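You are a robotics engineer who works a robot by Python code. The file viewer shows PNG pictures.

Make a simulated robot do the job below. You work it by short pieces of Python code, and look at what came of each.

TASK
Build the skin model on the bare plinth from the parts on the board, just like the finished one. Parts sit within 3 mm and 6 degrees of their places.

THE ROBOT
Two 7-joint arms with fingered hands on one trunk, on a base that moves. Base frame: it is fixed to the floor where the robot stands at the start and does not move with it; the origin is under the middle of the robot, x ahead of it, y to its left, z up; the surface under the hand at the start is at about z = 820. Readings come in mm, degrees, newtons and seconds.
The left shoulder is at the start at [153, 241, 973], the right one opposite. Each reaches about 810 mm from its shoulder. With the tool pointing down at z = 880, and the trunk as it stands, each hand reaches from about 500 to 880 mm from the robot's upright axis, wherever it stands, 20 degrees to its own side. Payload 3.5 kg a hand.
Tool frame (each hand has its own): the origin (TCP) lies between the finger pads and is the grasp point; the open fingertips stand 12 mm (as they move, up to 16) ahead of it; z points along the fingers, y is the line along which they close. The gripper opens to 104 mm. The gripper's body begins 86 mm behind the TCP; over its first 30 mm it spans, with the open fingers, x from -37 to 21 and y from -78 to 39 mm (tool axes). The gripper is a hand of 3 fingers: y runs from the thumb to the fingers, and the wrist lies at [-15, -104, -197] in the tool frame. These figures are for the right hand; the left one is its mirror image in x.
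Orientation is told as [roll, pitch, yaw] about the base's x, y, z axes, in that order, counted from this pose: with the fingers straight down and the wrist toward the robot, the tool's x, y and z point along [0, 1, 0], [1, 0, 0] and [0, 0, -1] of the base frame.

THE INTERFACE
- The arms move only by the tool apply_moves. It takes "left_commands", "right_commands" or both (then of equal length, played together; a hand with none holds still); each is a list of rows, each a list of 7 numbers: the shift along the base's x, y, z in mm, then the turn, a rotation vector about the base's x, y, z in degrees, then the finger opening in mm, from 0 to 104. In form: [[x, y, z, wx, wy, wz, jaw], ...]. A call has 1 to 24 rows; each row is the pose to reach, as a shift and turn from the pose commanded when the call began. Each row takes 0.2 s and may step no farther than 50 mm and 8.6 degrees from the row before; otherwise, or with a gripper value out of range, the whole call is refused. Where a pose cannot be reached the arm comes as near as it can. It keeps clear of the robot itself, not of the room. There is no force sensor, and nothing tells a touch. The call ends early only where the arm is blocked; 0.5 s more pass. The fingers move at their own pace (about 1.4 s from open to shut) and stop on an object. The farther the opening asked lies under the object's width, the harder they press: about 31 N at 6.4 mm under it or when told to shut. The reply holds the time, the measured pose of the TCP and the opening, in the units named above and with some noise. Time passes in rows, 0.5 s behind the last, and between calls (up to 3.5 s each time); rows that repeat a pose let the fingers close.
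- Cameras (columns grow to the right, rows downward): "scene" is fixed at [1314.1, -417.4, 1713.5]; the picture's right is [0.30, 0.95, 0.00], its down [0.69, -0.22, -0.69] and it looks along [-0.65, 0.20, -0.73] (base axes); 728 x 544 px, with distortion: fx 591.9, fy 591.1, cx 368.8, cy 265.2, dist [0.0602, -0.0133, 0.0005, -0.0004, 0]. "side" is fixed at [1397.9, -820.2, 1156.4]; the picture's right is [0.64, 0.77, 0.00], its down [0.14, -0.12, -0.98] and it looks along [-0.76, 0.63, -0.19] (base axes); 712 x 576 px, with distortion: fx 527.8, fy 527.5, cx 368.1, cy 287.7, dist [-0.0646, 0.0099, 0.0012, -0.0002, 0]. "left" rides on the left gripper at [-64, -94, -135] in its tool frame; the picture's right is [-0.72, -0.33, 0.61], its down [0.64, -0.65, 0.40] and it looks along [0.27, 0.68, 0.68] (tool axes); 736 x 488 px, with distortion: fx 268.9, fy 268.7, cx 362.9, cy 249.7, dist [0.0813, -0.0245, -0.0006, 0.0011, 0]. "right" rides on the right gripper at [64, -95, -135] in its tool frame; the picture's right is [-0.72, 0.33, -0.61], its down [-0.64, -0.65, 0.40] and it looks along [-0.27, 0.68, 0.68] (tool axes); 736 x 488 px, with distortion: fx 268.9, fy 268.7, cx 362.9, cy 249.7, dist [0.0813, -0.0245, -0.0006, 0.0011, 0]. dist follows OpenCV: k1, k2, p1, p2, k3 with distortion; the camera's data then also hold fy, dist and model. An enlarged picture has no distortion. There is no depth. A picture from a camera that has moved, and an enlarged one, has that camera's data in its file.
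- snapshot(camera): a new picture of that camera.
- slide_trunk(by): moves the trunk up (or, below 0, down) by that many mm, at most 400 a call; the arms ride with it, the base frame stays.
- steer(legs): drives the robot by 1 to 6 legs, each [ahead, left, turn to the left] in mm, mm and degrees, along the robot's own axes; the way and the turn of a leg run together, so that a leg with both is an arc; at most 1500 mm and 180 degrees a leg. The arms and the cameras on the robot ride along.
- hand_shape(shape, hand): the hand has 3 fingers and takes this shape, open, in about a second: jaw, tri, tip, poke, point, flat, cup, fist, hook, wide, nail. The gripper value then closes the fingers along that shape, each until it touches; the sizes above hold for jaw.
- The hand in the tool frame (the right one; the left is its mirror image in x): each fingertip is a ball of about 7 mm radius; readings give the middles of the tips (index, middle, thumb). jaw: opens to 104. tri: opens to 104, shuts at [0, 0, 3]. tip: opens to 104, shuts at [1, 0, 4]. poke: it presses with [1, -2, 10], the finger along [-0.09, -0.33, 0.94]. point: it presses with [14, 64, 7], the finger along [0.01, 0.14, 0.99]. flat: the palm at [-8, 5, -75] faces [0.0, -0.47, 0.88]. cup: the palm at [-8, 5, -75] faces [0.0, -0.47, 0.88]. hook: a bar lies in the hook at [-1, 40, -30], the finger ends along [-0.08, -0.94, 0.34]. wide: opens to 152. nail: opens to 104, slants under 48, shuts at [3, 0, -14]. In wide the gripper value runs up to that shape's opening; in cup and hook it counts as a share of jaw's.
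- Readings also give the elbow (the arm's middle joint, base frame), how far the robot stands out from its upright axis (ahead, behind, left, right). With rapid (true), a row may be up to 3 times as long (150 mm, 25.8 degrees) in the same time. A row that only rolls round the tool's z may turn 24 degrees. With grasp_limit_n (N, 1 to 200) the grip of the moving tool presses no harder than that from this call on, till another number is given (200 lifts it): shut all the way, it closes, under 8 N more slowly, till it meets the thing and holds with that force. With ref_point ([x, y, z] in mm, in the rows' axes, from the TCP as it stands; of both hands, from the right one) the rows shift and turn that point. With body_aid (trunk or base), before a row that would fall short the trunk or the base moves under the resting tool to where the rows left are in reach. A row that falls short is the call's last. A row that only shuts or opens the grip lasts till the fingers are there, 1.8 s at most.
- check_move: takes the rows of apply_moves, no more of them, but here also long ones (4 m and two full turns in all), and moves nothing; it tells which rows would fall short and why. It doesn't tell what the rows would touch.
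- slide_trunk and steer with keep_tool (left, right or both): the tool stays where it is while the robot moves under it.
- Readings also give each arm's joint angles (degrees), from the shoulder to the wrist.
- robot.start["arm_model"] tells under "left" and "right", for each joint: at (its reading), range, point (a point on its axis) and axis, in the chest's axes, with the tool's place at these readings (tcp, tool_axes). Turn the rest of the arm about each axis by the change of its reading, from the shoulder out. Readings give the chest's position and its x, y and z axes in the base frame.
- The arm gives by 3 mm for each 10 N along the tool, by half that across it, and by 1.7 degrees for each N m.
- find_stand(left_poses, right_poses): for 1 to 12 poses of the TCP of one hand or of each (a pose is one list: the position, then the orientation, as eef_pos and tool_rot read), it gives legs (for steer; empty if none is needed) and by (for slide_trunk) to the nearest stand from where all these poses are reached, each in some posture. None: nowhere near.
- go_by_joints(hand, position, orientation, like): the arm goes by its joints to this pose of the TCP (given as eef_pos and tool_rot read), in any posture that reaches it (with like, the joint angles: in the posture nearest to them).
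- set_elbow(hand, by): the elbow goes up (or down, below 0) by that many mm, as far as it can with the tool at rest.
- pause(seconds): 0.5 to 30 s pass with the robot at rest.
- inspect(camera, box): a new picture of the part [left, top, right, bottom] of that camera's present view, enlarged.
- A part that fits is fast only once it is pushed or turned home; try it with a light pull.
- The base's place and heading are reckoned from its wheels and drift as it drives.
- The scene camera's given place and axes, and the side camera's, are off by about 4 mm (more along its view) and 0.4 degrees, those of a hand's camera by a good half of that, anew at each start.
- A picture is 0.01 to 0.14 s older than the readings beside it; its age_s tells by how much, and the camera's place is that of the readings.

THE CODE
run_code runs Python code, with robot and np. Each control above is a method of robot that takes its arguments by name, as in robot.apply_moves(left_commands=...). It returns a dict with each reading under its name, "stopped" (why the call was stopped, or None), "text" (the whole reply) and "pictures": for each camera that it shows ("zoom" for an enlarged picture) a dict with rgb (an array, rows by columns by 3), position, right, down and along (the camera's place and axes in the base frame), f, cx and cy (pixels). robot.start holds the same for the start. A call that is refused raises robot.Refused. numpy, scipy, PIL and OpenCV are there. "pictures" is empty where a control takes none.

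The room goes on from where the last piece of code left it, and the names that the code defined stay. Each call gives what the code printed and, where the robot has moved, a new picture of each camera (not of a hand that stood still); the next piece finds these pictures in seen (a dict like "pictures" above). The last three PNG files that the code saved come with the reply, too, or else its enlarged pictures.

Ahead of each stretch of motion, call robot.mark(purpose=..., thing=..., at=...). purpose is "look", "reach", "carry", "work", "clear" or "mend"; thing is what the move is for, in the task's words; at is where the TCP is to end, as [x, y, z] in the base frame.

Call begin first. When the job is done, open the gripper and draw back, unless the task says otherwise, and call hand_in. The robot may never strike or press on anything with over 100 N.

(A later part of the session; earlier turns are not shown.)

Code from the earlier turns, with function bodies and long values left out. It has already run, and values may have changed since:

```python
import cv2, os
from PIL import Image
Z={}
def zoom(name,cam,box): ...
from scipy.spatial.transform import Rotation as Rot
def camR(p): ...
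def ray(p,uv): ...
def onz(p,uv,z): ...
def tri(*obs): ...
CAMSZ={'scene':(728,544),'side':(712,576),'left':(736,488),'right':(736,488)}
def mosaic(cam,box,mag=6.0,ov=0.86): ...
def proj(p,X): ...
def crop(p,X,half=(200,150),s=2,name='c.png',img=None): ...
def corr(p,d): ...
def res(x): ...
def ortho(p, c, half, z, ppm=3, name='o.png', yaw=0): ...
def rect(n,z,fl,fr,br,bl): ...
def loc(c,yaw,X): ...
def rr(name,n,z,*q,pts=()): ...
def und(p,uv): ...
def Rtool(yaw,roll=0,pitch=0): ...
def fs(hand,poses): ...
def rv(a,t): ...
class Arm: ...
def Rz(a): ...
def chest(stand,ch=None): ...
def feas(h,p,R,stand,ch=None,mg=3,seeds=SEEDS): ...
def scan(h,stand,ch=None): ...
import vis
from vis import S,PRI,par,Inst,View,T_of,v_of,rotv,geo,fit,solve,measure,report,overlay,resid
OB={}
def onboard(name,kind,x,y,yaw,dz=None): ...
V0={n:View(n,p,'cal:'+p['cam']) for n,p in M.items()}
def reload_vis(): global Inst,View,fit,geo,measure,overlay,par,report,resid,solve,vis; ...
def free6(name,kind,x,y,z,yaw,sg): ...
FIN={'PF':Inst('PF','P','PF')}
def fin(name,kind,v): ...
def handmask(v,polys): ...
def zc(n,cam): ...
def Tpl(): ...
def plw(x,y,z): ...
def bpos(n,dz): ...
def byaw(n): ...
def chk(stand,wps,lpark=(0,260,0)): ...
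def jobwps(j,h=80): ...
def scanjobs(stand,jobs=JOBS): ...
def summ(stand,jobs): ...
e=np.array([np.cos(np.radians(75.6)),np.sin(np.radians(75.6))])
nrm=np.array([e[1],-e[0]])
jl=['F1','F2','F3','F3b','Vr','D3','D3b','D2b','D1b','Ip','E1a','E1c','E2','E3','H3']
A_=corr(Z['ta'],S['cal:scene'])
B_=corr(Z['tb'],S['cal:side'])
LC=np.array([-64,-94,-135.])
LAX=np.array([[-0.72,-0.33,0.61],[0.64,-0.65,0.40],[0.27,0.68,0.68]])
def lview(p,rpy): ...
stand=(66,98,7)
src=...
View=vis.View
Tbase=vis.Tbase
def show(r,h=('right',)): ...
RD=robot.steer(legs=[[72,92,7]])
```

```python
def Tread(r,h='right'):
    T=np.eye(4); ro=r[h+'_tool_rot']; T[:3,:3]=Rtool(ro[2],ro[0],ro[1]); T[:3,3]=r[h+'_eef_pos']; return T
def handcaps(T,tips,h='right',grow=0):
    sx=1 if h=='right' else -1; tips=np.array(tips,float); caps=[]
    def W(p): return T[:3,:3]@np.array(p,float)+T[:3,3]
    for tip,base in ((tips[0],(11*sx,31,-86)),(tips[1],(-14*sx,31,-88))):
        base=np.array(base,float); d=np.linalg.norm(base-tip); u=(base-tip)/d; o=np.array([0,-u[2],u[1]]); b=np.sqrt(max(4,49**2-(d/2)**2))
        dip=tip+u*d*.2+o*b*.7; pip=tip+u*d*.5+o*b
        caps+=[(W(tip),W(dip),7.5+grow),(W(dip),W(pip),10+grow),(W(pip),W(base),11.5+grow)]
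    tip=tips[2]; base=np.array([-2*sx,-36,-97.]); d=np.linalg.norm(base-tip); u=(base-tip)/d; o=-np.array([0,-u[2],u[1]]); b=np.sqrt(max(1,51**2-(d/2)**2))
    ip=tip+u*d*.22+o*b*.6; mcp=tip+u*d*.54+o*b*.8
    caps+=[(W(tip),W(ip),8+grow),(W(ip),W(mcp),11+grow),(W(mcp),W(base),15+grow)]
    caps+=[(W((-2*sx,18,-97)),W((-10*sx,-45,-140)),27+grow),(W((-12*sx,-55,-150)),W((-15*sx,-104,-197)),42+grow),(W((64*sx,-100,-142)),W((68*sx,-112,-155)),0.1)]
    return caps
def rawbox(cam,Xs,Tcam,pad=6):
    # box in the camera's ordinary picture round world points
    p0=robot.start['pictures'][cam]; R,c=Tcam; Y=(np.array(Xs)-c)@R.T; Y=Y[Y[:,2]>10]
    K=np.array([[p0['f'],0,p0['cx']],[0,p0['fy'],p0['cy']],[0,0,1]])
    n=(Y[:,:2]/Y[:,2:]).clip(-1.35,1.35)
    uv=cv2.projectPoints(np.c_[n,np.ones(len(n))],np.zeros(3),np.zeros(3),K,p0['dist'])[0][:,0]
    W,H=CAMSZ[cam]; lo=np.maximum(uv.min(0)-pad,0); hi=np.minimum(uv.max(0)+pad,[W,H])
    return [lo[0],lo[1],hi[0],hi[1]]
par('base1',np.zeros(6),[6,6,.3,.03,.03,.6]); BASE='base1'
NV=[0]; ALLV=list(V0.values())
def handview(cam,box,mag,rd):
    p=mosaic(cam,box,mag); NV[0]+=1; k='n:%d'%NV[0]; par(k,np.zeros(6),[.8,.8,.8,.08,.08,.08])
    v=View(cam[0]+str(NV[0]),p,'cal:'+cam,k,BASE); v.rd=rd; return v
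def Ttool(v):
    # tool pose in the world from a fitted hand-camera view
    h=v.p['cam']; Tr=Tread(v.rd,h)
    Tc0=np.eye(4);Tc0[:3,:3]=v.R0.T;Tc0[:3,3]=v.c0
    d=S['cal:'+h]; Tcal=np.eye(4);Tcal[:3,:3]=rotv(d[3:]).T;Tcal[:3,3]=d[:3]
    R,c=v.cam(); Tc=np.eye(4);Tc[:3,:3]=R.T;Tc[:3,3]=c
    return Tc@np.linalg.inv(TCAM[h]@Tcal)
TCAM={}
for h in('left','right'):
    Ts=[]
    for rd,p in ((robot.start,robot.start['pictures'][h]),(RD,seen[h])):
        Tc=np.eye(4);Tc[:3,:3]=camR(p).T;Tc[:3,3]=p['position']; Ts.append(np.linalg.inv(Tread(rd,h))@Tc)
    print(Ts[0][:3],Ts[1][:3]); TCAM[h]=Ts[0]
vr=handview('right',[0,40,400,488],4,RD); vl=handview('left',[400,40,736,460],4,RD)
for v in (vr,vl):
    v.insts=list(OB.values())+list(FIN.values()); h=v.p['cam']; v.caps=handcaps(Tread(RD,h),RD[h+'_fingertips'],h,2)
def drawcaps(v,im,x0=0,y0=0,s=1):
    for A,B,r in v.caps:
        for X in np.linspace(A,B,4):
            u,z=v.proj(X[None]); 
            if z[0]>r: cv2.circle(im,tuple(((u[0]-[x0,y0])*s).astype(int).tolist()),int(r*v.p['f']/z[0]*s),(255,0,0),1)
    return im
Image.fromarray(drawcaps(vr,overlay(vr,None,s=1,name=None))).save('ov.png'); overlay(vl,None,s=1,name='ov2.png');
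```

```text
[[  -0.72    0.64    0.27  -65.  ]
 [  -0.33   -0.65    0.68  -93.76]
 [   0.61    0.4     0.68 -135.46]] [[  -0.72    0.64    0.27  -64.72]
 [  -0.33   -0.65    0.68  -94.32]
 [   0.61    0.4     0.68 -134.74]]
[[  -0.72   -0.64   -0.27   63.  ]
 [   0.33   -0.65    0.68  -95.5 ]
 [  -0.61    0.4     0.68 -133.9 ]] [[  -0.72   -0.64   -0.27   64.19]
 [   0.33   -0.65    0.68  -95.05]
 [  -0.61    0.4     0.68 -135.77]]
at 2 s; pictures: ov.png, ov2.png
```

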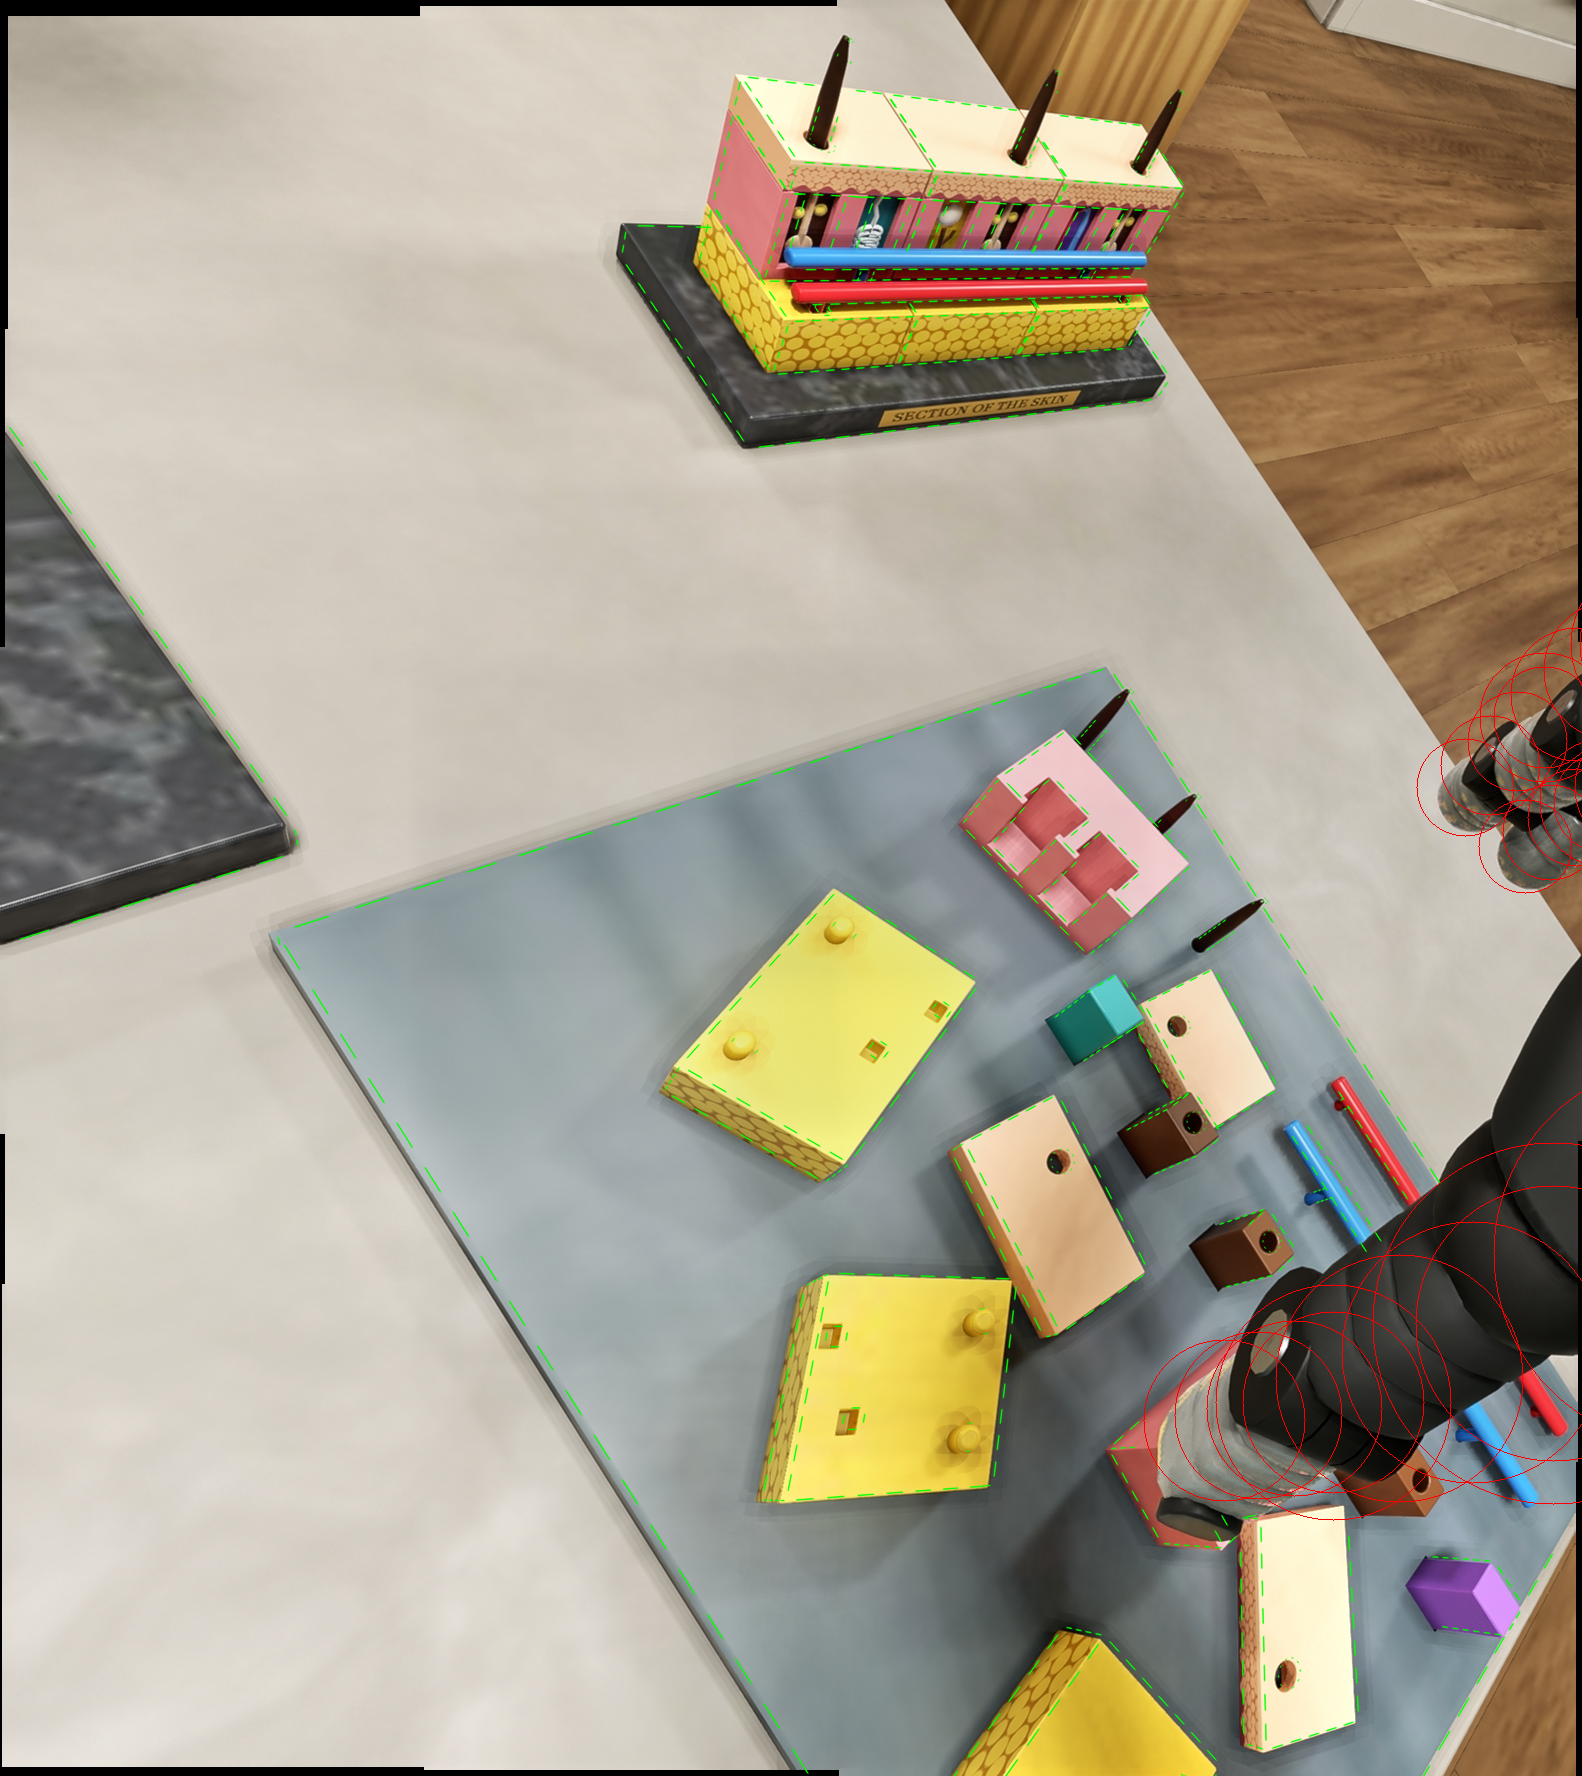

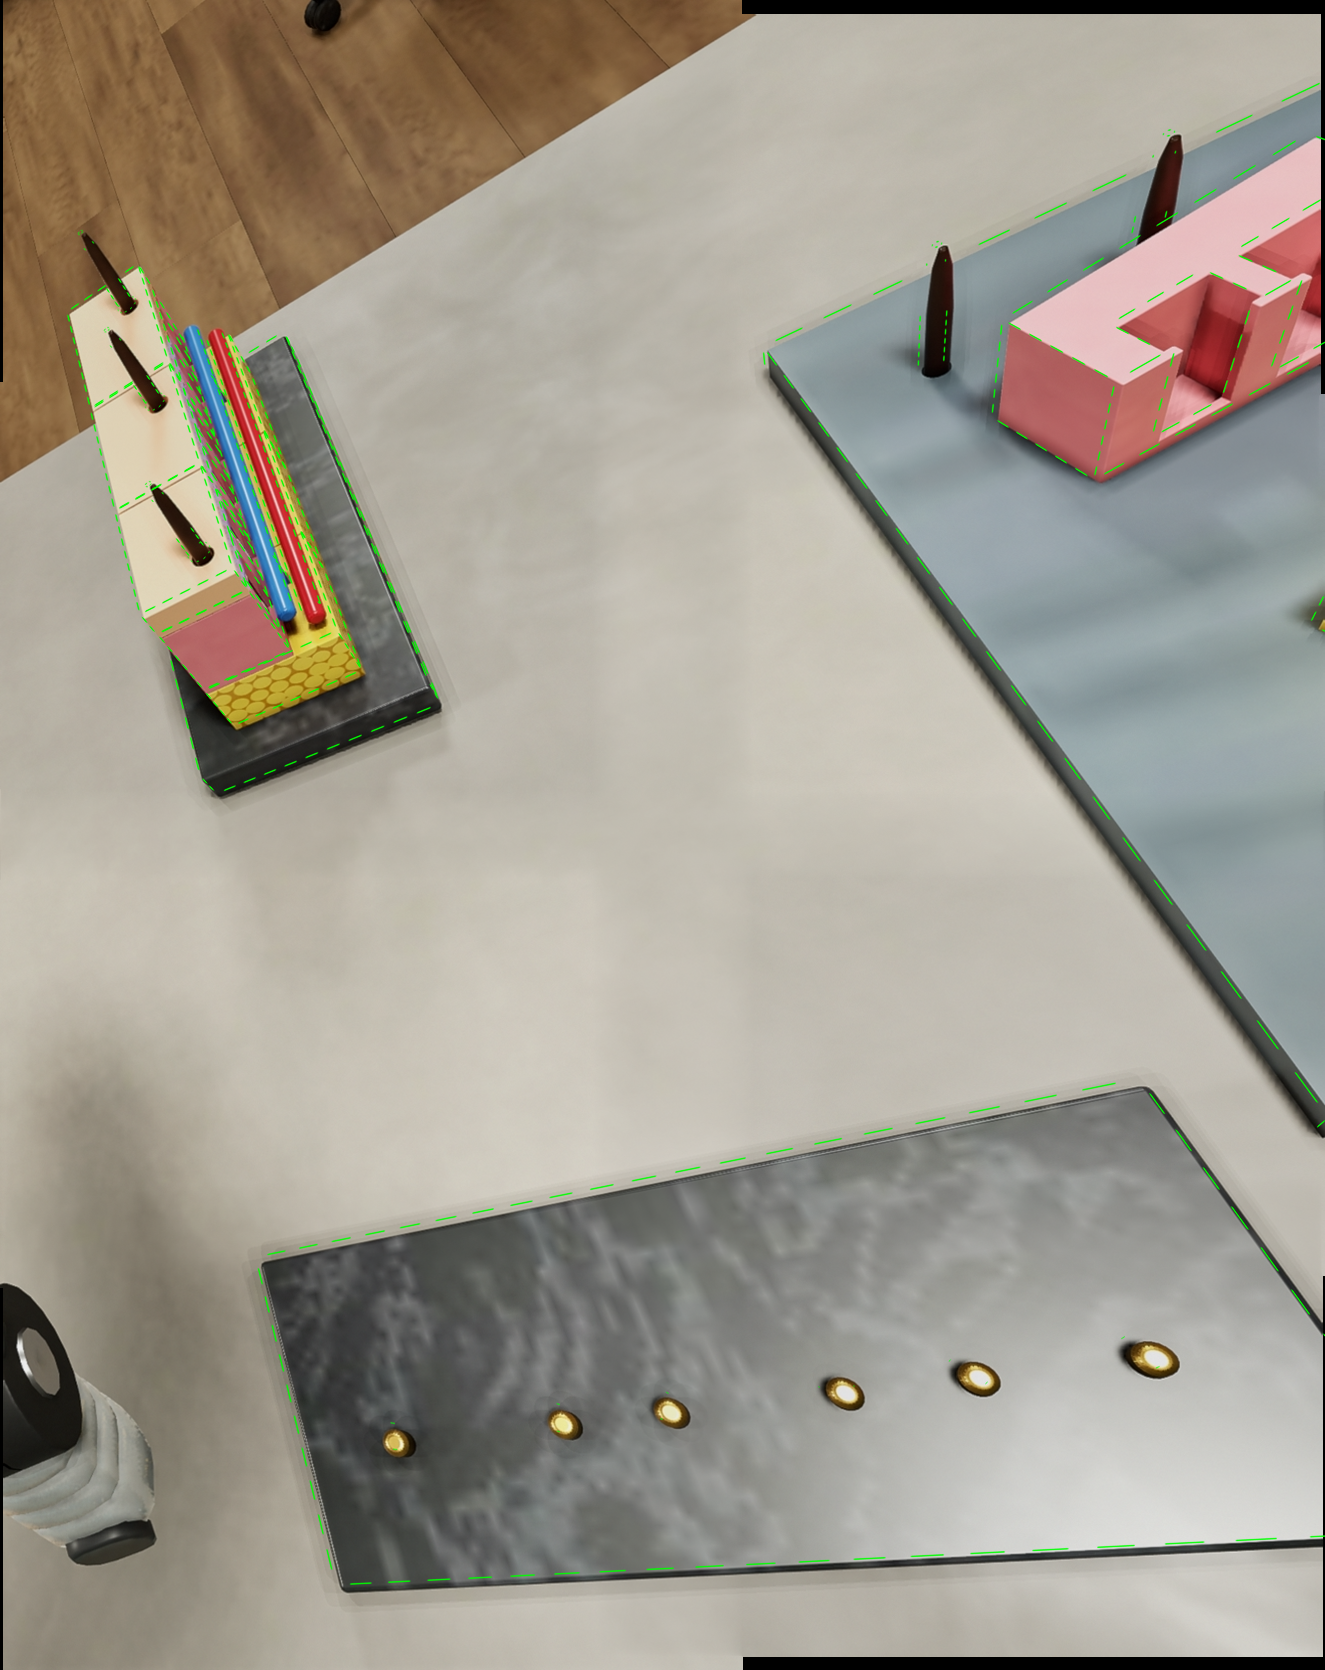

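```python
print(robot.start['pictures']['left']['position']-robot.start['pictures']['right']['position'], Rz(-7)@(seen['left']['position']-seen['right']['position']), seen['left']['position'],seen['right']['position'],vl.c0,vr.c0)
print(repr(seen['right']['right']),seen['right']['right'].tolist(),seen['right']['position'].tolist())
for v in (vr,vl):
    for k in v.loc[1:]: PRI[k][1][:]=[.3,.3,.3,.03,.03,.03]
fit([vr,vl],[BASE,vr.loc[1],vl.loc[1]],(4,3,2,1.2))
print(S[BASE],S[vr.loc[1]],S[vl.loc[1]])
ALLV+=[vr,vl]
free=[k for k in S if k not in('zI','zH')]
sd=fit(ALLV,free,(1.0,0.8))
report([vr,vl])
for k in free:
    if k[0] in 'dcPnz' or k==BASE or k[:3] in('b:F','f:F'): print(k,S[k],sd[k])
```

```text
[ 67.8 281.9   5.8] [ 66.98 279.62   5.3 ] [ 516.4  205.2 1288.4] [ 484.   -80.5 1283.1] [ 516.4  205.2 1288.4] [ 484.   -80.5 1283.1]
array([ 0.41, -0.67,  0.61]) [0.412, -0.6734, 0.6138] [484.0, -80.5, 1283.1]
[ 1.71 -0.09  0.04 -0.03 -0.03 -0.05] [ 0.41  1.23  0.28 -0.04  0.01  0.01] [-1.28  0.23  0.32 -0.04 -0.06  0.03]
r1 F1:62/0.05 F2:20/0.08 F3:61/0.09 D1:16/0.11 D3:75/0.09 E1:36/0.04 E2:36/0.04 E3:47/0.06 Ip:17/0.05 Ib:29/0.09 Ic:35/0.12 It:25/0.10 H1:18/0.08 H2:7/0.08 H3:13/0.07 Vb:20/0.17 Vr:10/0.18 PL:18/0.10 BD:62/0.03 PF:39/0.83 fF1:43/0.16 fD1:46/0.25 fE1:50/0.16 fH1:10/0.06 fF2:24/0.19 fD2:29/0.10 fE2:43/0.08 fH2:10/0.07 fF3:25/0.16 fD3:29/0.07 fE3:38/0.10 fH3:8/0.10 fVb:28/0.85 fVr:26/0.63
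l2 D3:63/0.06 H2:6/0.07 H3:16/0.04 PL:69/0.04 BD:29/0.03 PF:64/0.13 fF1:43/0.15 fD1:38/0.29 fE1:52/0.15 fH1:11/0.11 fF2:23/0.13 fD2:14/0.27 fE2:43/0.13 fH2:11/0.11 fF3:24/0.16 fD3:14/0.22 fE3:40/0.09 fH3:11/0.11 fVb:54/0.08 fVr:48/0.07
cal:scene [-0.32 -2.32  0.89  0.07 -0.04  0.08] [1.27 0.53 1.77 0.01 0.07 0.07]
cal:side [-1.47 -5.87 -1.29  0.03 -0.07 -0.14] [1.69 0.41 1.7  0.01 0.09 0.02]
cal:left [1.87 0.68 3.67 0.18 0.21 0.01] [0.85 0.61 0.83 0.06 0.04 0.06]
cal:right [-1.81  0.88  1.08  0.1  -0.16  0.06] [0.68 0.62 0.87 0.06 0.04 0.06]
dL [61.97 69.82 77.71] [0.1  0.11 0.13]
dF [59.8  33.52 19.06  3.92 16.99 21.17 25.23] [0.1  0.06 0.05 0.03 0.05 0.22 0.1 ]
dFh [  5.72 -15.34 -24.57  10.3  -12.54  -2.34  21.81] [0.04 0.04 0.05 0.08 0.06 0.08 0.08]
dD [ 39.65  47.65  14.98  23.07  -1.9  -17.3   17.98   6.3 ] [0.07 0.08 0.03 0.05 0.02 1.   0.08 0.11]
dE [39.87 15.62 15.03 -9.41  4.62] [0.07 0.03 0.04 0.03 0.02]
dI [21.82 13.75 49.99  0.89  4.2   0.03] [0.04 0.08 1.   0.06 0.04 0.07]
dP [249.49 103.63  19.9    1.26] [0.41 0.17 0.12 0.1 ]
dPin [ 12.15   3.79 -91.66 -57.74 -28.99  13.15  41.97  91.86] [0.05 0.03 0.18 0.16 0.14 0.11 0.13 0.19]
dB [469.84 314.94  14.  ] [0.75 0.51 3.  ]
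dV [200.     3.9    2.39  63.98  87.95  28.    18.  ] [1.   0.01 0.02 0.1  0.14 0.1  0.1 ]
dH [ 3.33 70.   30.    2.32  8.  ] [0.01 0.1  0.1  0.1  0.1 ]
zb [837.52] [0.38]
b:F1 [ 567.56 -160.52 -144.84] [0.61 0.6  0.1 ]
b:F2 [ 508.55 -287.79  172.71] [0.66 0.66 0.1 ]
b:F3 [636.45 -62.1    9.92] [0.63 0.61 0.1 ]
zVb [20.39] [0.04]
zVr [10.33] [0.03]
PL [559.66 222.71 842.81  -0.02  -0.02  77.21] [0.93 0.89 0.38 0.01 0.02 0.1 ]
PF [945.29 177.73 843.03   0.06  -0.04 -14.05] [0.96 0.95 0.38 0.02 0.01 0.1 ]
f:F1 [-74.33   0.19   0.77] [0.13 0.04 0.07]
f:F2 [-7.81  0.22  0.55] [0.07 0.05 0.08]
f:F3 [66.82  0.12  0.79] [0.12 0.05 0.07]
base1 [ 1.67 -0.24  0.09 -0.02 -0.02 -0.04] [0.41 0.41 0.18 0.02 0.02 0.02]
n:1 [ 0.34  0.92  0.17 -0.01  0.01  0.02] [0.22 0.23 0.2  0.02 0.02 0.02]
n:2 [-0.98  0.17  0.25 -0.04 -0.02  0.02] [0.22 0.23 0.21 0.02 0.02 0.02]
at 2 s; pictures: none, as the robot has not moved
```

```python
from scipy.spatial.transform import Slerp
for v in (vr,vl): PRI[v.loc[1]][1][:]=[.7,.7,.7,.05,.05,.05]
for n in('r0','l0'):
    par('n:'+n,np.zeros(6),[.7,.7,.7,.05,.05,.05]); v=V0[n]; v.loc=['cal:'+v.p['cam'],'n:'+n]; v.deps=list(v.loc); v.base=None; v.rd=robot.start
for n in('sc0','sd0'): v=V0[n]; v.loc=list(v.deps); v.base=None
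for n in list(V0):
    V0[n].__class__=vis.View
TCAM['right'][:3,3]=[63.8,-95,-135]; TCAM['left'][:3,3]=[-64.3,-94.2,-135.1]
def mk(p,yaw,roll=0,pitch=0):
    T=np.eye(4);T[:3,:3]=Rtool(yaw,roll,pitch);T[:3,3]=p;return T
inv=np.linalg.inv
def sh(T,d):
    T=T.copy();T[:3,3]+=d;return T
def desc(T):
    return np.r_[T[:3,3],Rot.from_matrix(T[:3,:3]@Rtool(0).T).as_euler('xyz',degrees=True)]
CMD={'right':mk([586.1,-133.3,1148.2],7),'left':mk([602,280.6,1153.5],7)}
GRIP={'right':104,'left':104}
def spline(way,rad=30,vmax=42,wmax=8.0,n=None,ease=(True,True)):
    """way: list of (T, jaw); corners are rounded, speed eases in and out. Returns list of (T,jaw) rows."""
    P=np.array([w[0][:3,3] for w in way]); J=np.array([w[1] for w in way],float)
    Rs=Rot.from_matrix([w[0][:3,:3] for w in way]); K=len(way)-1
    ang=np.array([np.degrees((Rs[i+1]*Rs[i].inv()).magnitude()) for i in range(K)]); L=np.linalg.norm(np.diff(P,axis=0),axis=1)
    c=np.maximum(np.maximum(L/vmax,ang/wmax),1e-3); U=np.r_[0,np.cumsum(c)]
    rads=np.broadcast_to(rad,(max(K-1,1),))
    u=np.linspace(0,U[-1],600); X=np.array([np.interp(u,U,P[:,k]) for k in range(3)]).T
    for i in range(1,K):
        a=min(rads[i-1]/max(L[i-1],1e-6),.5 if i>1 else .9)*c[i-1]; b=min(rads[i-1]/max(L[i],1e-6),.5 if i<K-1 else .9)*c[i]
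        m=(u>U[i]-a)&(u<U[i]+b)
        if m.any():
            t=((u[m]-U[i]+a)/(a+b))[:,None]; A=P[i]+(P[i-1]-P[i])*a/c[i-1]; B=P[i]+(P[i+1]-P[i])*b/c[i]
            X[m]=(1-t)**2*A+2*t*(1-t)*P[i]+t**2*B
    R=Slerp(U,Rs)(u); Jw=np.interp(u,U,J)
    dc=np.maximum(np.linalg.norm(np.diff(X,axis=0),axis=1)/vmax,np.degrees((R[1:]*R[:-1].inv()).magnitude())/wmax)+1e-6; C=np.r_[0,np.cumsum(dc)]
    def prof(n):
        w=np.ones(n)
        for k,f in enumerate((.35,.75)):
            if n>2*k+1 or n>=4:
                if ease[0] and k<n: w[k]=min(w[k],f)
                if ease[1] and k<n: w[-1-k]=min(w[-1-k],f*.85)
        return w
    if n is None:
        n=1
        while prof(n).sum()<C[-1]: n+=1
    s=np.cumsum(prof(n)); s*=C[-1]/s[-1]; uu=np.interp(s,C,u); uu[-1]=U[-1]; out=[]
    RR=Slerp(U,Rs)(uu.clip(0,U[-1]))
    for k in range(n):
        T=np.eye(4);T[:3,:3]=RR[k].as_matrix();T[:3,3]=[np.interp(uu[k],u,X[:,j]) for j in range(3)]; out.append((T,float(np.interp(uu[k],u,Jw))))
    return out
def torows(h,rows,C=None):
    C=CMD[h] if C is None else C
    return [[*map(float,T[:3,3]-C[:3,3]),*map(float,Rot.from_matrix(T[:3,:3]@C[:3,:3].T).as_rotvec(degrees=True)),float(j)] for T,j in rows]
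LOG=[]
def run(right=None,left=None,check=True,**kw):
    global RD
    a={}
    if right: a['right_commands']=torows('right',right)
    if left: a['left_commands']=torows('left',left)
    if check:
        t=robot.check_move(**a)['text']
        if 'every row is in reach' not in t: raise RuntimeError(t)
    RD=robot.apply_moves(**a,**kw)
    for h,rows in(('right',right),('left',left)):
        if rows: CMD[h]=rows[-1][0].copy();GRIP[h]=rows[-1][1]
    LOG.append((RD['time_s'],CMD['right'].copy(),{k:v for k,v in RD.items() if k!='pictures'}))
    if RD['stopped']: print('STOPPED',RD['text'])
    print('cmd',desc(CMD['right']),'rows',len(right or left)); show(RD,[h for h,r in(('right',right),('left',left)) if r])
    return RD
def W2R(T): return inv(Tbase(BASE))@T
def dry(right=None,left=None):
    a={}
    if right: a['right_commands']=torows('right',right)
    if left: a['left_commands']=torows('left',left)
    print(robot.check_move(**a)['text'])
def gr(xyz,yawrel):
    # tool pose in a part's frame; yawrel 0: fingers on the part's front
    return mk(xyz,yawrel-90)
def Tb(n): return OB[n].T()
G={'F3':gr([0,5,26],90)}
Tg=W2R(Tb('F3')@G['F3']); print(desc(Tg))
Lp=mk(plw(275,-10,135),-80); print(desc(Lp),lview(Lp[:3,3],(0,0,-80)),(inv(Tpl())@np.r_[lview(Lp[:3,3],(0,0,-80))[0],1]))
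rl=spline([(CMD['left'],104),(mk([625,440,1080],-50),40),(Lp,20)],rad=80)
rr_=spline([(CMD['right'],104),(sh(Tg,[0,0,110]),96),(sh(Tg,[0,0,38]),96)],rad=60,n=len(rl))
print(len(rl)); dry(rr_,rl)
```

```text
[633.95 -56.92 863.4    0.03   0.02   9.96]
[630.23 488.71 977.76   0.     0.   -80.  ] (array([ 550.88,  570.17, 1112.76]), [[388, 106], [400, 200], [445, 178], [420, 83], [338, -2], [334, 70], [394, 111]]) [336.85  85.35 270.05   1.  ]
13
every row is in reach
left fingertips at the last pose, as now bent (base frame): [[635.0, 432.0, 975.0], [652.0, 434.0, 974.0], [621.0, 548.0, 976.0]]
right fingertips at the last pose, as now bent (base frame): [[691.0, -41.0, 898.0], [695.0, -58.0, 897.0], [576.0, -67.0, 899.0]]
at 2 s; pictures: scene, side
```

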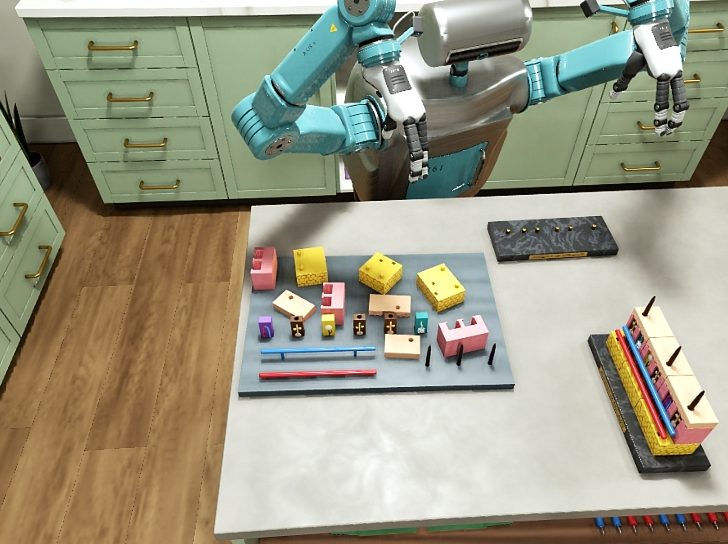

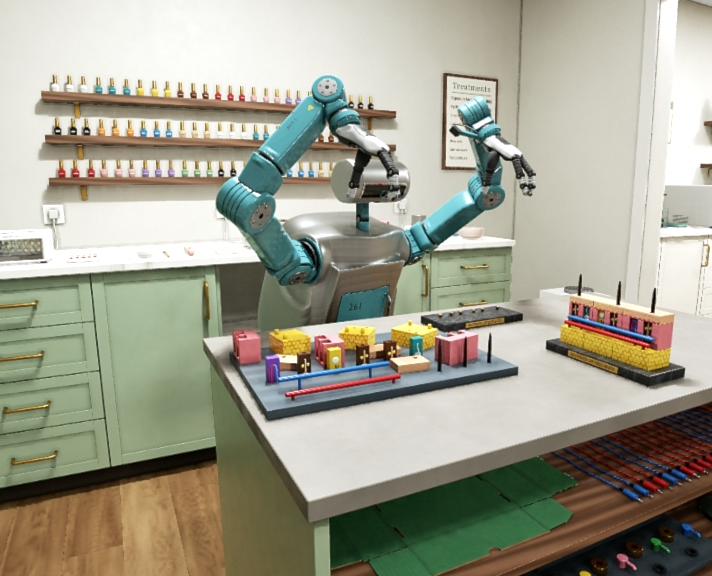

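```python
robot.mark(purpose='reach',thing='long fat block',at=Tg[:3,3].round().tolist())
run(rr_,rl);
```

```text
cmd [633.95 -56.92 901.4    0.03   0.02   9.96] rows 13
right [634.2, -57.7, 902.6] [-0.2, 0.0, 10.1] w 93.0 tips [[5.3, 55.4, 3.4], [-11.2, 56.4, 5.0], [0.5, -55.7, 1.9]] q [128.6, 58.9, -82.3, 126.2, 76.7, -86.8, 64.2] elbow [446.3, -348.4, 1029.7]
left [631.5, 490.7, 976.8] [0.3, -0.1, -80.3] w 17.6 tips [[-5.8, 7.7, 1.8], [11.0, 14.0, 1.9], [-1.0, -7.2, 0.0]] q [120.5, 44.2, -58.2, 55.3, 111.4, -111.0, -60.9] elbow [393.7, 571.5, 1024.9]
t 4.8 stopped None base [64.6, 95.8, 6.9] chest [200.4, 111.2, 981.7]
at 5 s; pictures: scene, right, left, side
```

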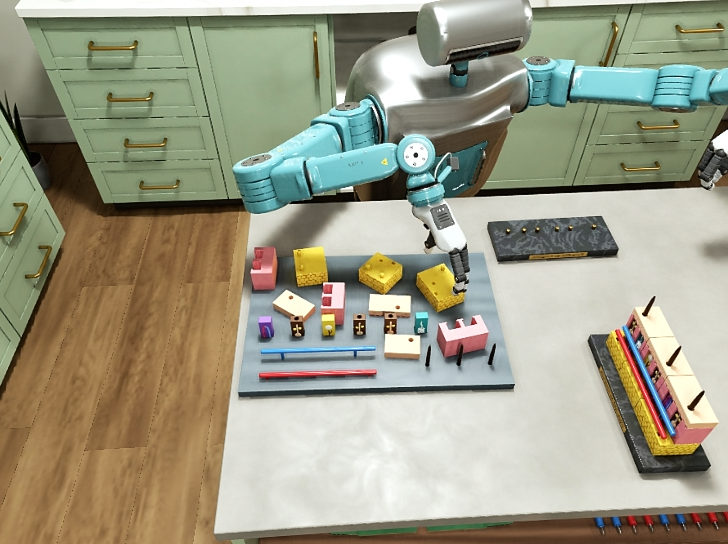

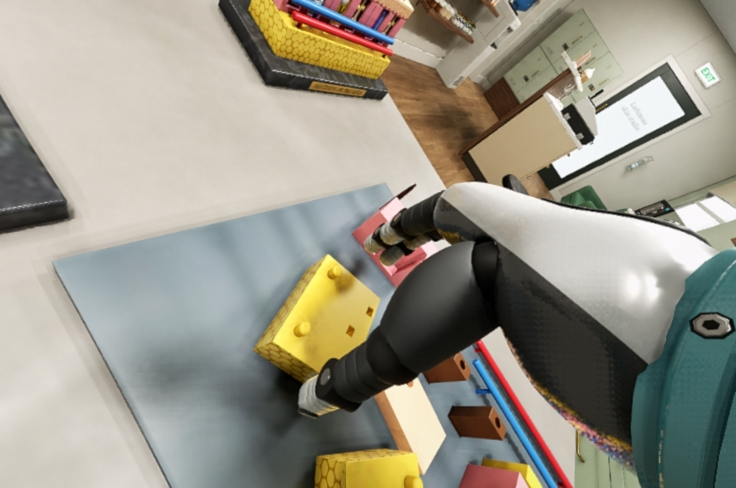

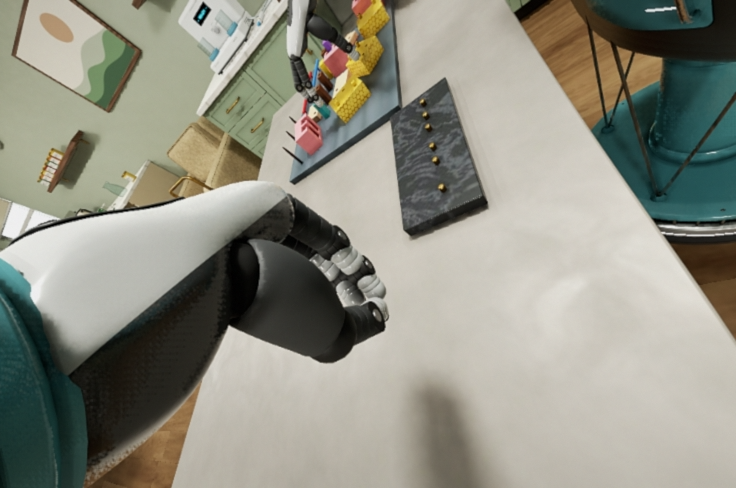

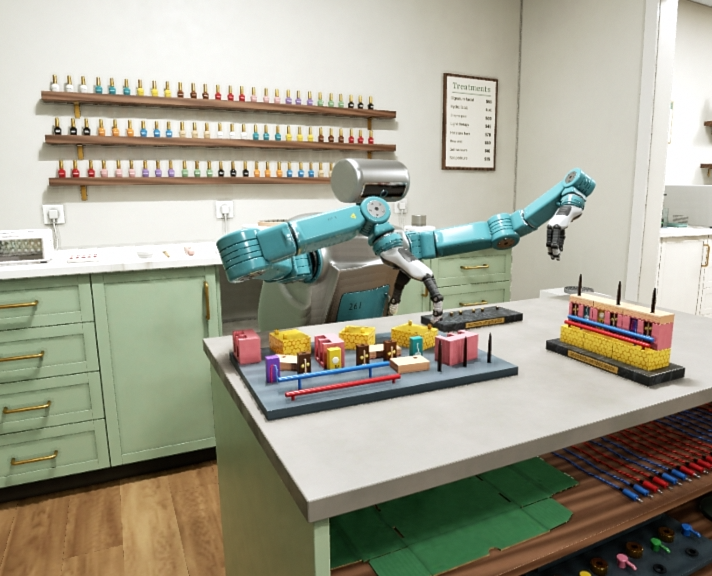

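```python
r=robot.snapshot(camera='left'); print(r['text']); print(r['pictures']['left']['position'],seen['left']['position'])
def newhand(cam,box,mag,insts=None,grow=2):
    p=mosaic(cam,box,mag); NV[0]+=1; k='n:%d'%NV[0]; par(k,np.zeros(6),[.7,.7,.7,.05,.05,.05])
    v=View(cam[0]+str(NV[0]),p,'cal:'+cam,k,BASE); v.rd=RD; v.cmd=CMD[cam].copy()
    v.insts=list(OB.values()) if insts is None else insts
    v.caps=sum((handcaps(Tbase(BASE)@Tread(RD,h),RD[h+'_fingertips'],h,grow) for h in('left','right')),[])
    v.caps=[c for c in v.caps if c[2]>1 and min(np.linalg.norm(c[0]-v.c0),np.linalg.norm(c[1]-v.c0))>c[2]+3]
    return v
vr=newhand('right',[0,100,480,488],3); vl=newhand('left',[270,0,500,330],5)
fit([vr,vl],[vr.loc[1],vl.loc[1]],(3,2,1.2))
print(S[vr.loc[1]],S[vl.loc[1]]); report([vr,vl])
ALLV+=[vr,vl]
free=[k for k in S if k not in('zI','zH')]
sd=fit(ALLV,free,(0.8,))
report([vr,vl])
for k in free:
    if k[0] in 'cPnz' or k==BASE or k[:3] in('b:F',): print(k,S[k],sd[k])
print('tool W',desc(Ttool(vr)),'in robot frame',desc(W2R(Ttool(vr))),'cmd',desc(CMD['right']))
Image.fromarray(drawcaps(vr,overlay(vr,None,s=1,name=None))).save('ov.png'); Image.fromarray(drawcaps(vl,overlay(vl,None,s=1,name=None))).save('ov2.png')
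```

```text
taken
[ 551.7  572.4 1110.3] [ 551.7  572.4 1110.3]
[-1.03  0.6  -1.23  0.01  0.02  0.01] [-0.64  2.52 -3.76 -0.22 -0.1   0.12]
r3 F1:28/0.06 F3:53/0.09 D1:5/0.12 D3:37/0.11 E3:9/0.04 Ib:5/0.01 H1:2/0.56 H3:11/0.06 PL:9/0.17 BD:32/0.06
l4 F1:42/0.60 F2:46/0.51 F3:32/0.74 D1:19/0.38 D2:16/0.64 D3:49/0.60 E1:15/0.32 E2:13/0.18 E3:19/0.25 Ip:4/0.68 Ia:11/0.63 Iy:6/0.50 Ib:15/0.37 Ic:16/0.72 It:4/1.84 Vb:39/0.16 Vr:22/0.51 PL:78/0.06 BD:33/0.17
r3 F1:28/0.08 F3:52/0.08 D1:5/0.12 D3:37/0.09 E3:9/0.02 Ib:5/0.02 H1:3/0.62 H3:11/0.06 PL:9/0.08 BD:32/0.05
l4 F1:47/0.24 F2:49/0.32 F3:41/1.10 D1:29/0.33 D2:16/0.21 D3:48/0.61 E1:16/0.77 E2:13/0.16 E3:20/0.20 Ip:6/0.55 Ia:14/0.25 Iy:10/0.24 Ib:20/0.77 Ic:18/1.27 It:3/0.39 Vb:39/0.16 Vr:22/0.37 PL:77/0.05 BD:33/0.16
cal:scene [-0.64 -2.38  1.13  0.07 -0.03  0.09] [1.13 0.48 1.43 0.01 0.06 0.06]
cal:side [-1.65 -5.71 -1.18  0.03 -0.06 -0.14] [1.54 0.4  1.43 0.01 0.08 0.02]
cal:left [1.68 0.27 2.89 0.11 0.21 0.04] [0.62 0.58 0.76 0.06 0.04 0.06]
cal:right [-1.32  1.87  1.02  0.08 -0.15  0.09] [0.75 0.63 0.78 0.06 0.05 0.06]
zb [837.51] [0.38]
b:F1 [ 567.35 -160.84 -144.84] [0.52 0.52 0.09]
b:F2 [ 508.38 -288.12  172.73] [0.61 0.61 0.09]
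b:F3 [636.18 -62.44   9.93] [0.5  0.49 0.08]
zVb [20.35] [0.03]
zVr [10.29] [0.03]
PL [559.37 222.35 842.88  -0.02  -0.02  77.22] [0.67 0.63 0.38 0.01 0.02 0.08]
PF [944.95 177.44 843.07   0.06  -0.04 -14.05] [0.7  0.7  0.38 0.02 0.01 0.08]
base1 [ 0.93  0.58  0.06 -0.01  0.02 -0.05] [0.72 0.68 0.27 0.02 0.02 0.04]
n:1 [ 0.76  0.67  0.73 -0.03 -0.01  0.01] [0.46 0.45 0.44 0.03 0.03 0.03]
n:2 [-0.14 -0.03  0.95  0.01 -0.03  0.03] [0.52 0.55 0.5  0.03 0.03 0.03]
n:r0 [-0.31 -0.79  0.05  0.03 -0.   -0.01] [0.51 0.54 0.52 0.04 0.03 0.04]
n:l0 [ 0.83  0.29  0.35  0.08  0.04 -0.04] [0.52 0.52 0.5  0.04 0.03 0.04]
n:3 [-0.58  0.31 -0.72 -0.    0.01  0.  ] [0.45 0.45 0.46 0.03 0.03 0.03]
n:4 [-0.52 -0.23 -1.15 -0.08 -0.    0.01] [0.58 0.6  0.53 0.03 0.03 0.03]
tool W [634.66 -55.97 901.83  -0.14   0.02   9.98] in robot frame [633.78 -56.53 901.76  -0.13  -0.    10.03] cmd [633.95 -56.92 901.4    0.03   0.02   9.96]
at 5 s; pictures: ov.png, ov2.png
```

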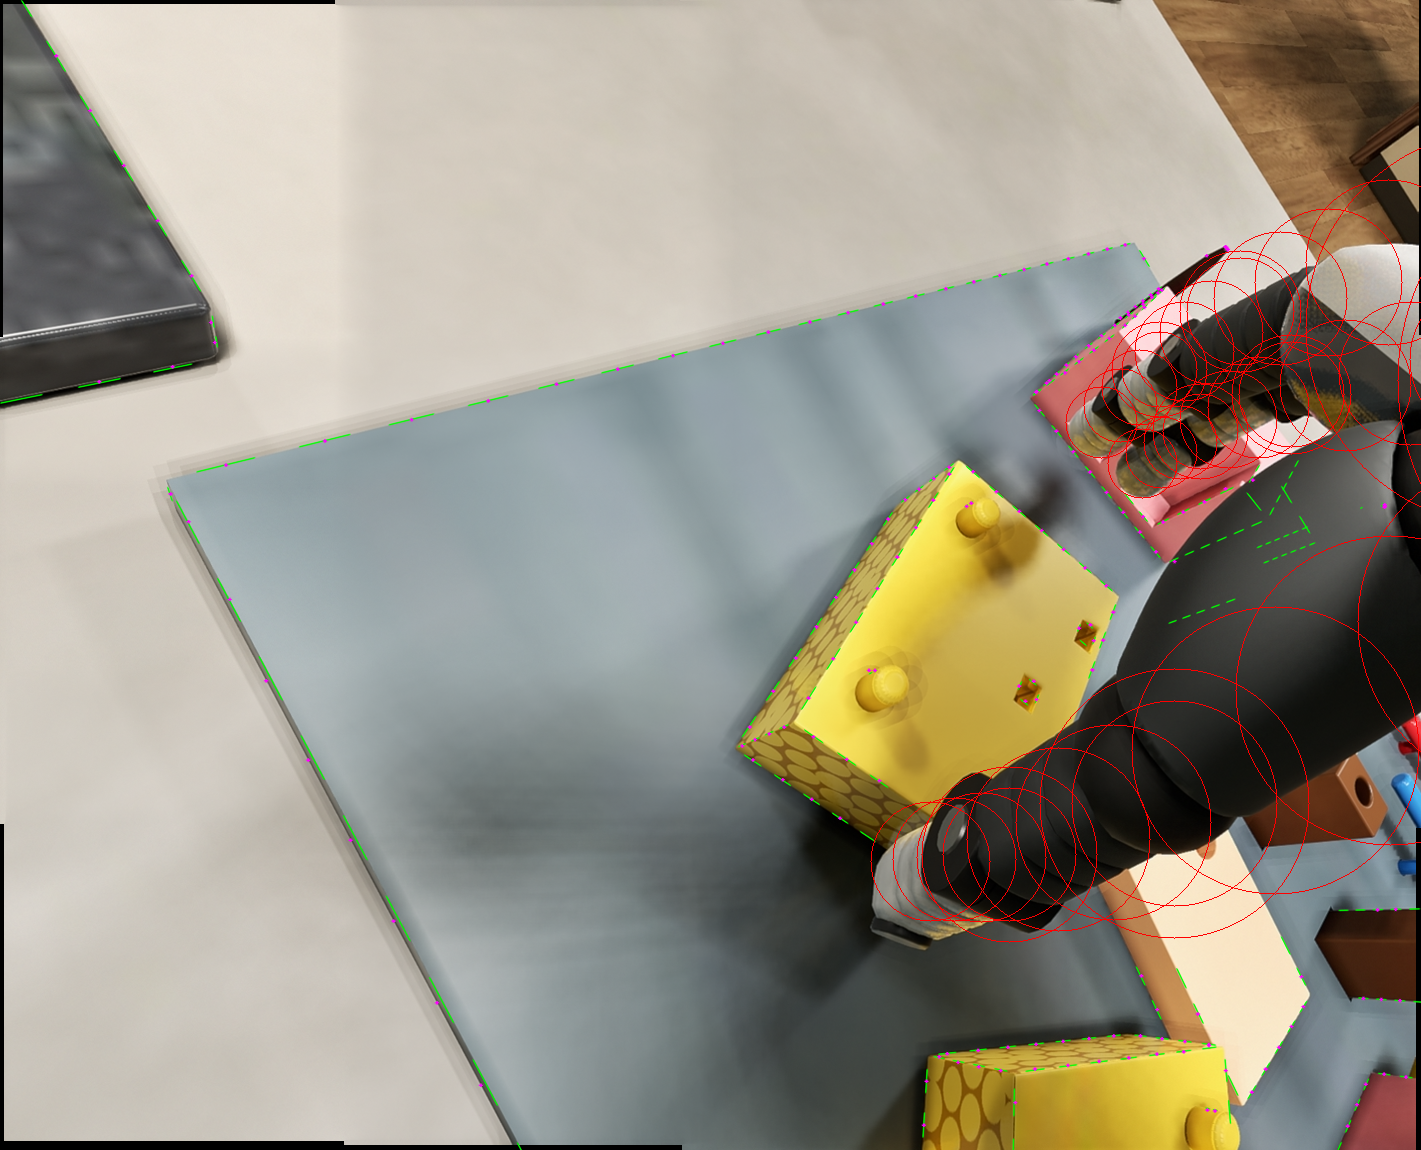

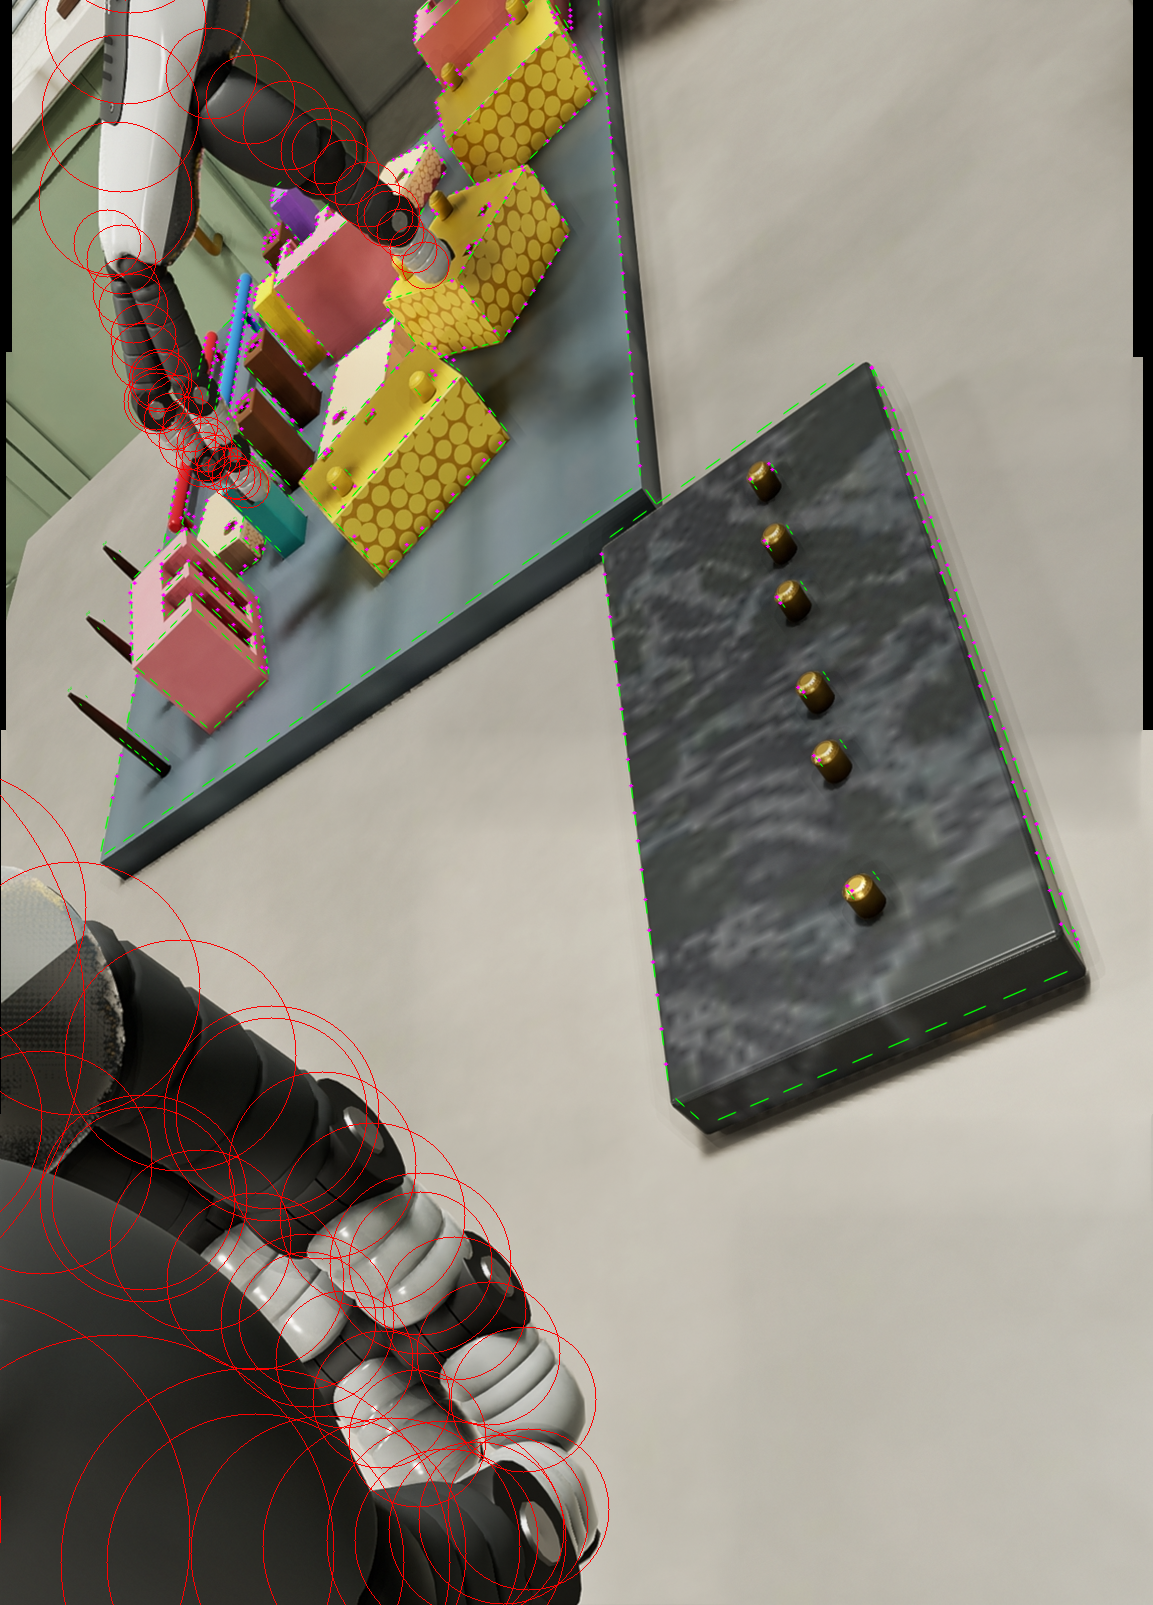

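```python
ALLV.remove(vl); sd=solve(ALLV,free,3)
E_=CMD['right']@inv(Ttool(vr))   # world -> command frame, as just measured
Tg=E_@Tb('F3')@G['F3']; print(desc(Tg))
rows=spline([(CMD['right'],96),(Tg,96)],vmax=18); rows+=[(Tg,0)]
run(rows,grasp_limit_n=20); show(RD,['left'])
```

```text
[634.62 -57.65 863.11   0.16   0.01   9.86]
cmd [634.62 -57.65 863.11   0.16   0.01   9.86] rows 6
right [635.8, -57.8, 862.9] [-0.2, 0.1, 10.1] w 75.0 tips [[6.3, 42.7, 3.6], [-11.4, 44.5, 3.8], [0.4, -43.4, 2.3]] q [123.5, 60.2, -84.4, 128.9, 70.7, -83.6, 66.3] elbow [447.1, -350.9, 1013.0]
t 7.5 stopped None base [64.7, 95.8, 6.9] chest [200.6, 111.3, 981.5]
left [631.7, 490.8, 976.6] [0.2, -0.1, -80.1] w 19.3 tips [[-6.4, 17.4, 3.8], [11.1, 17.0, 4.1], [-0.3, -18.1, 3.6]] q [120.5, 44.2, -58.2, 55.3, 111.3, -111.0, -60.8] elbow [393.7, 571.5, 1024.9]
t 7.5 stopped None base [64.7, 95.8, 6.9] chest [200.6, 111.3, 981.5]
at 7 s; pictures: scene, right, side
```

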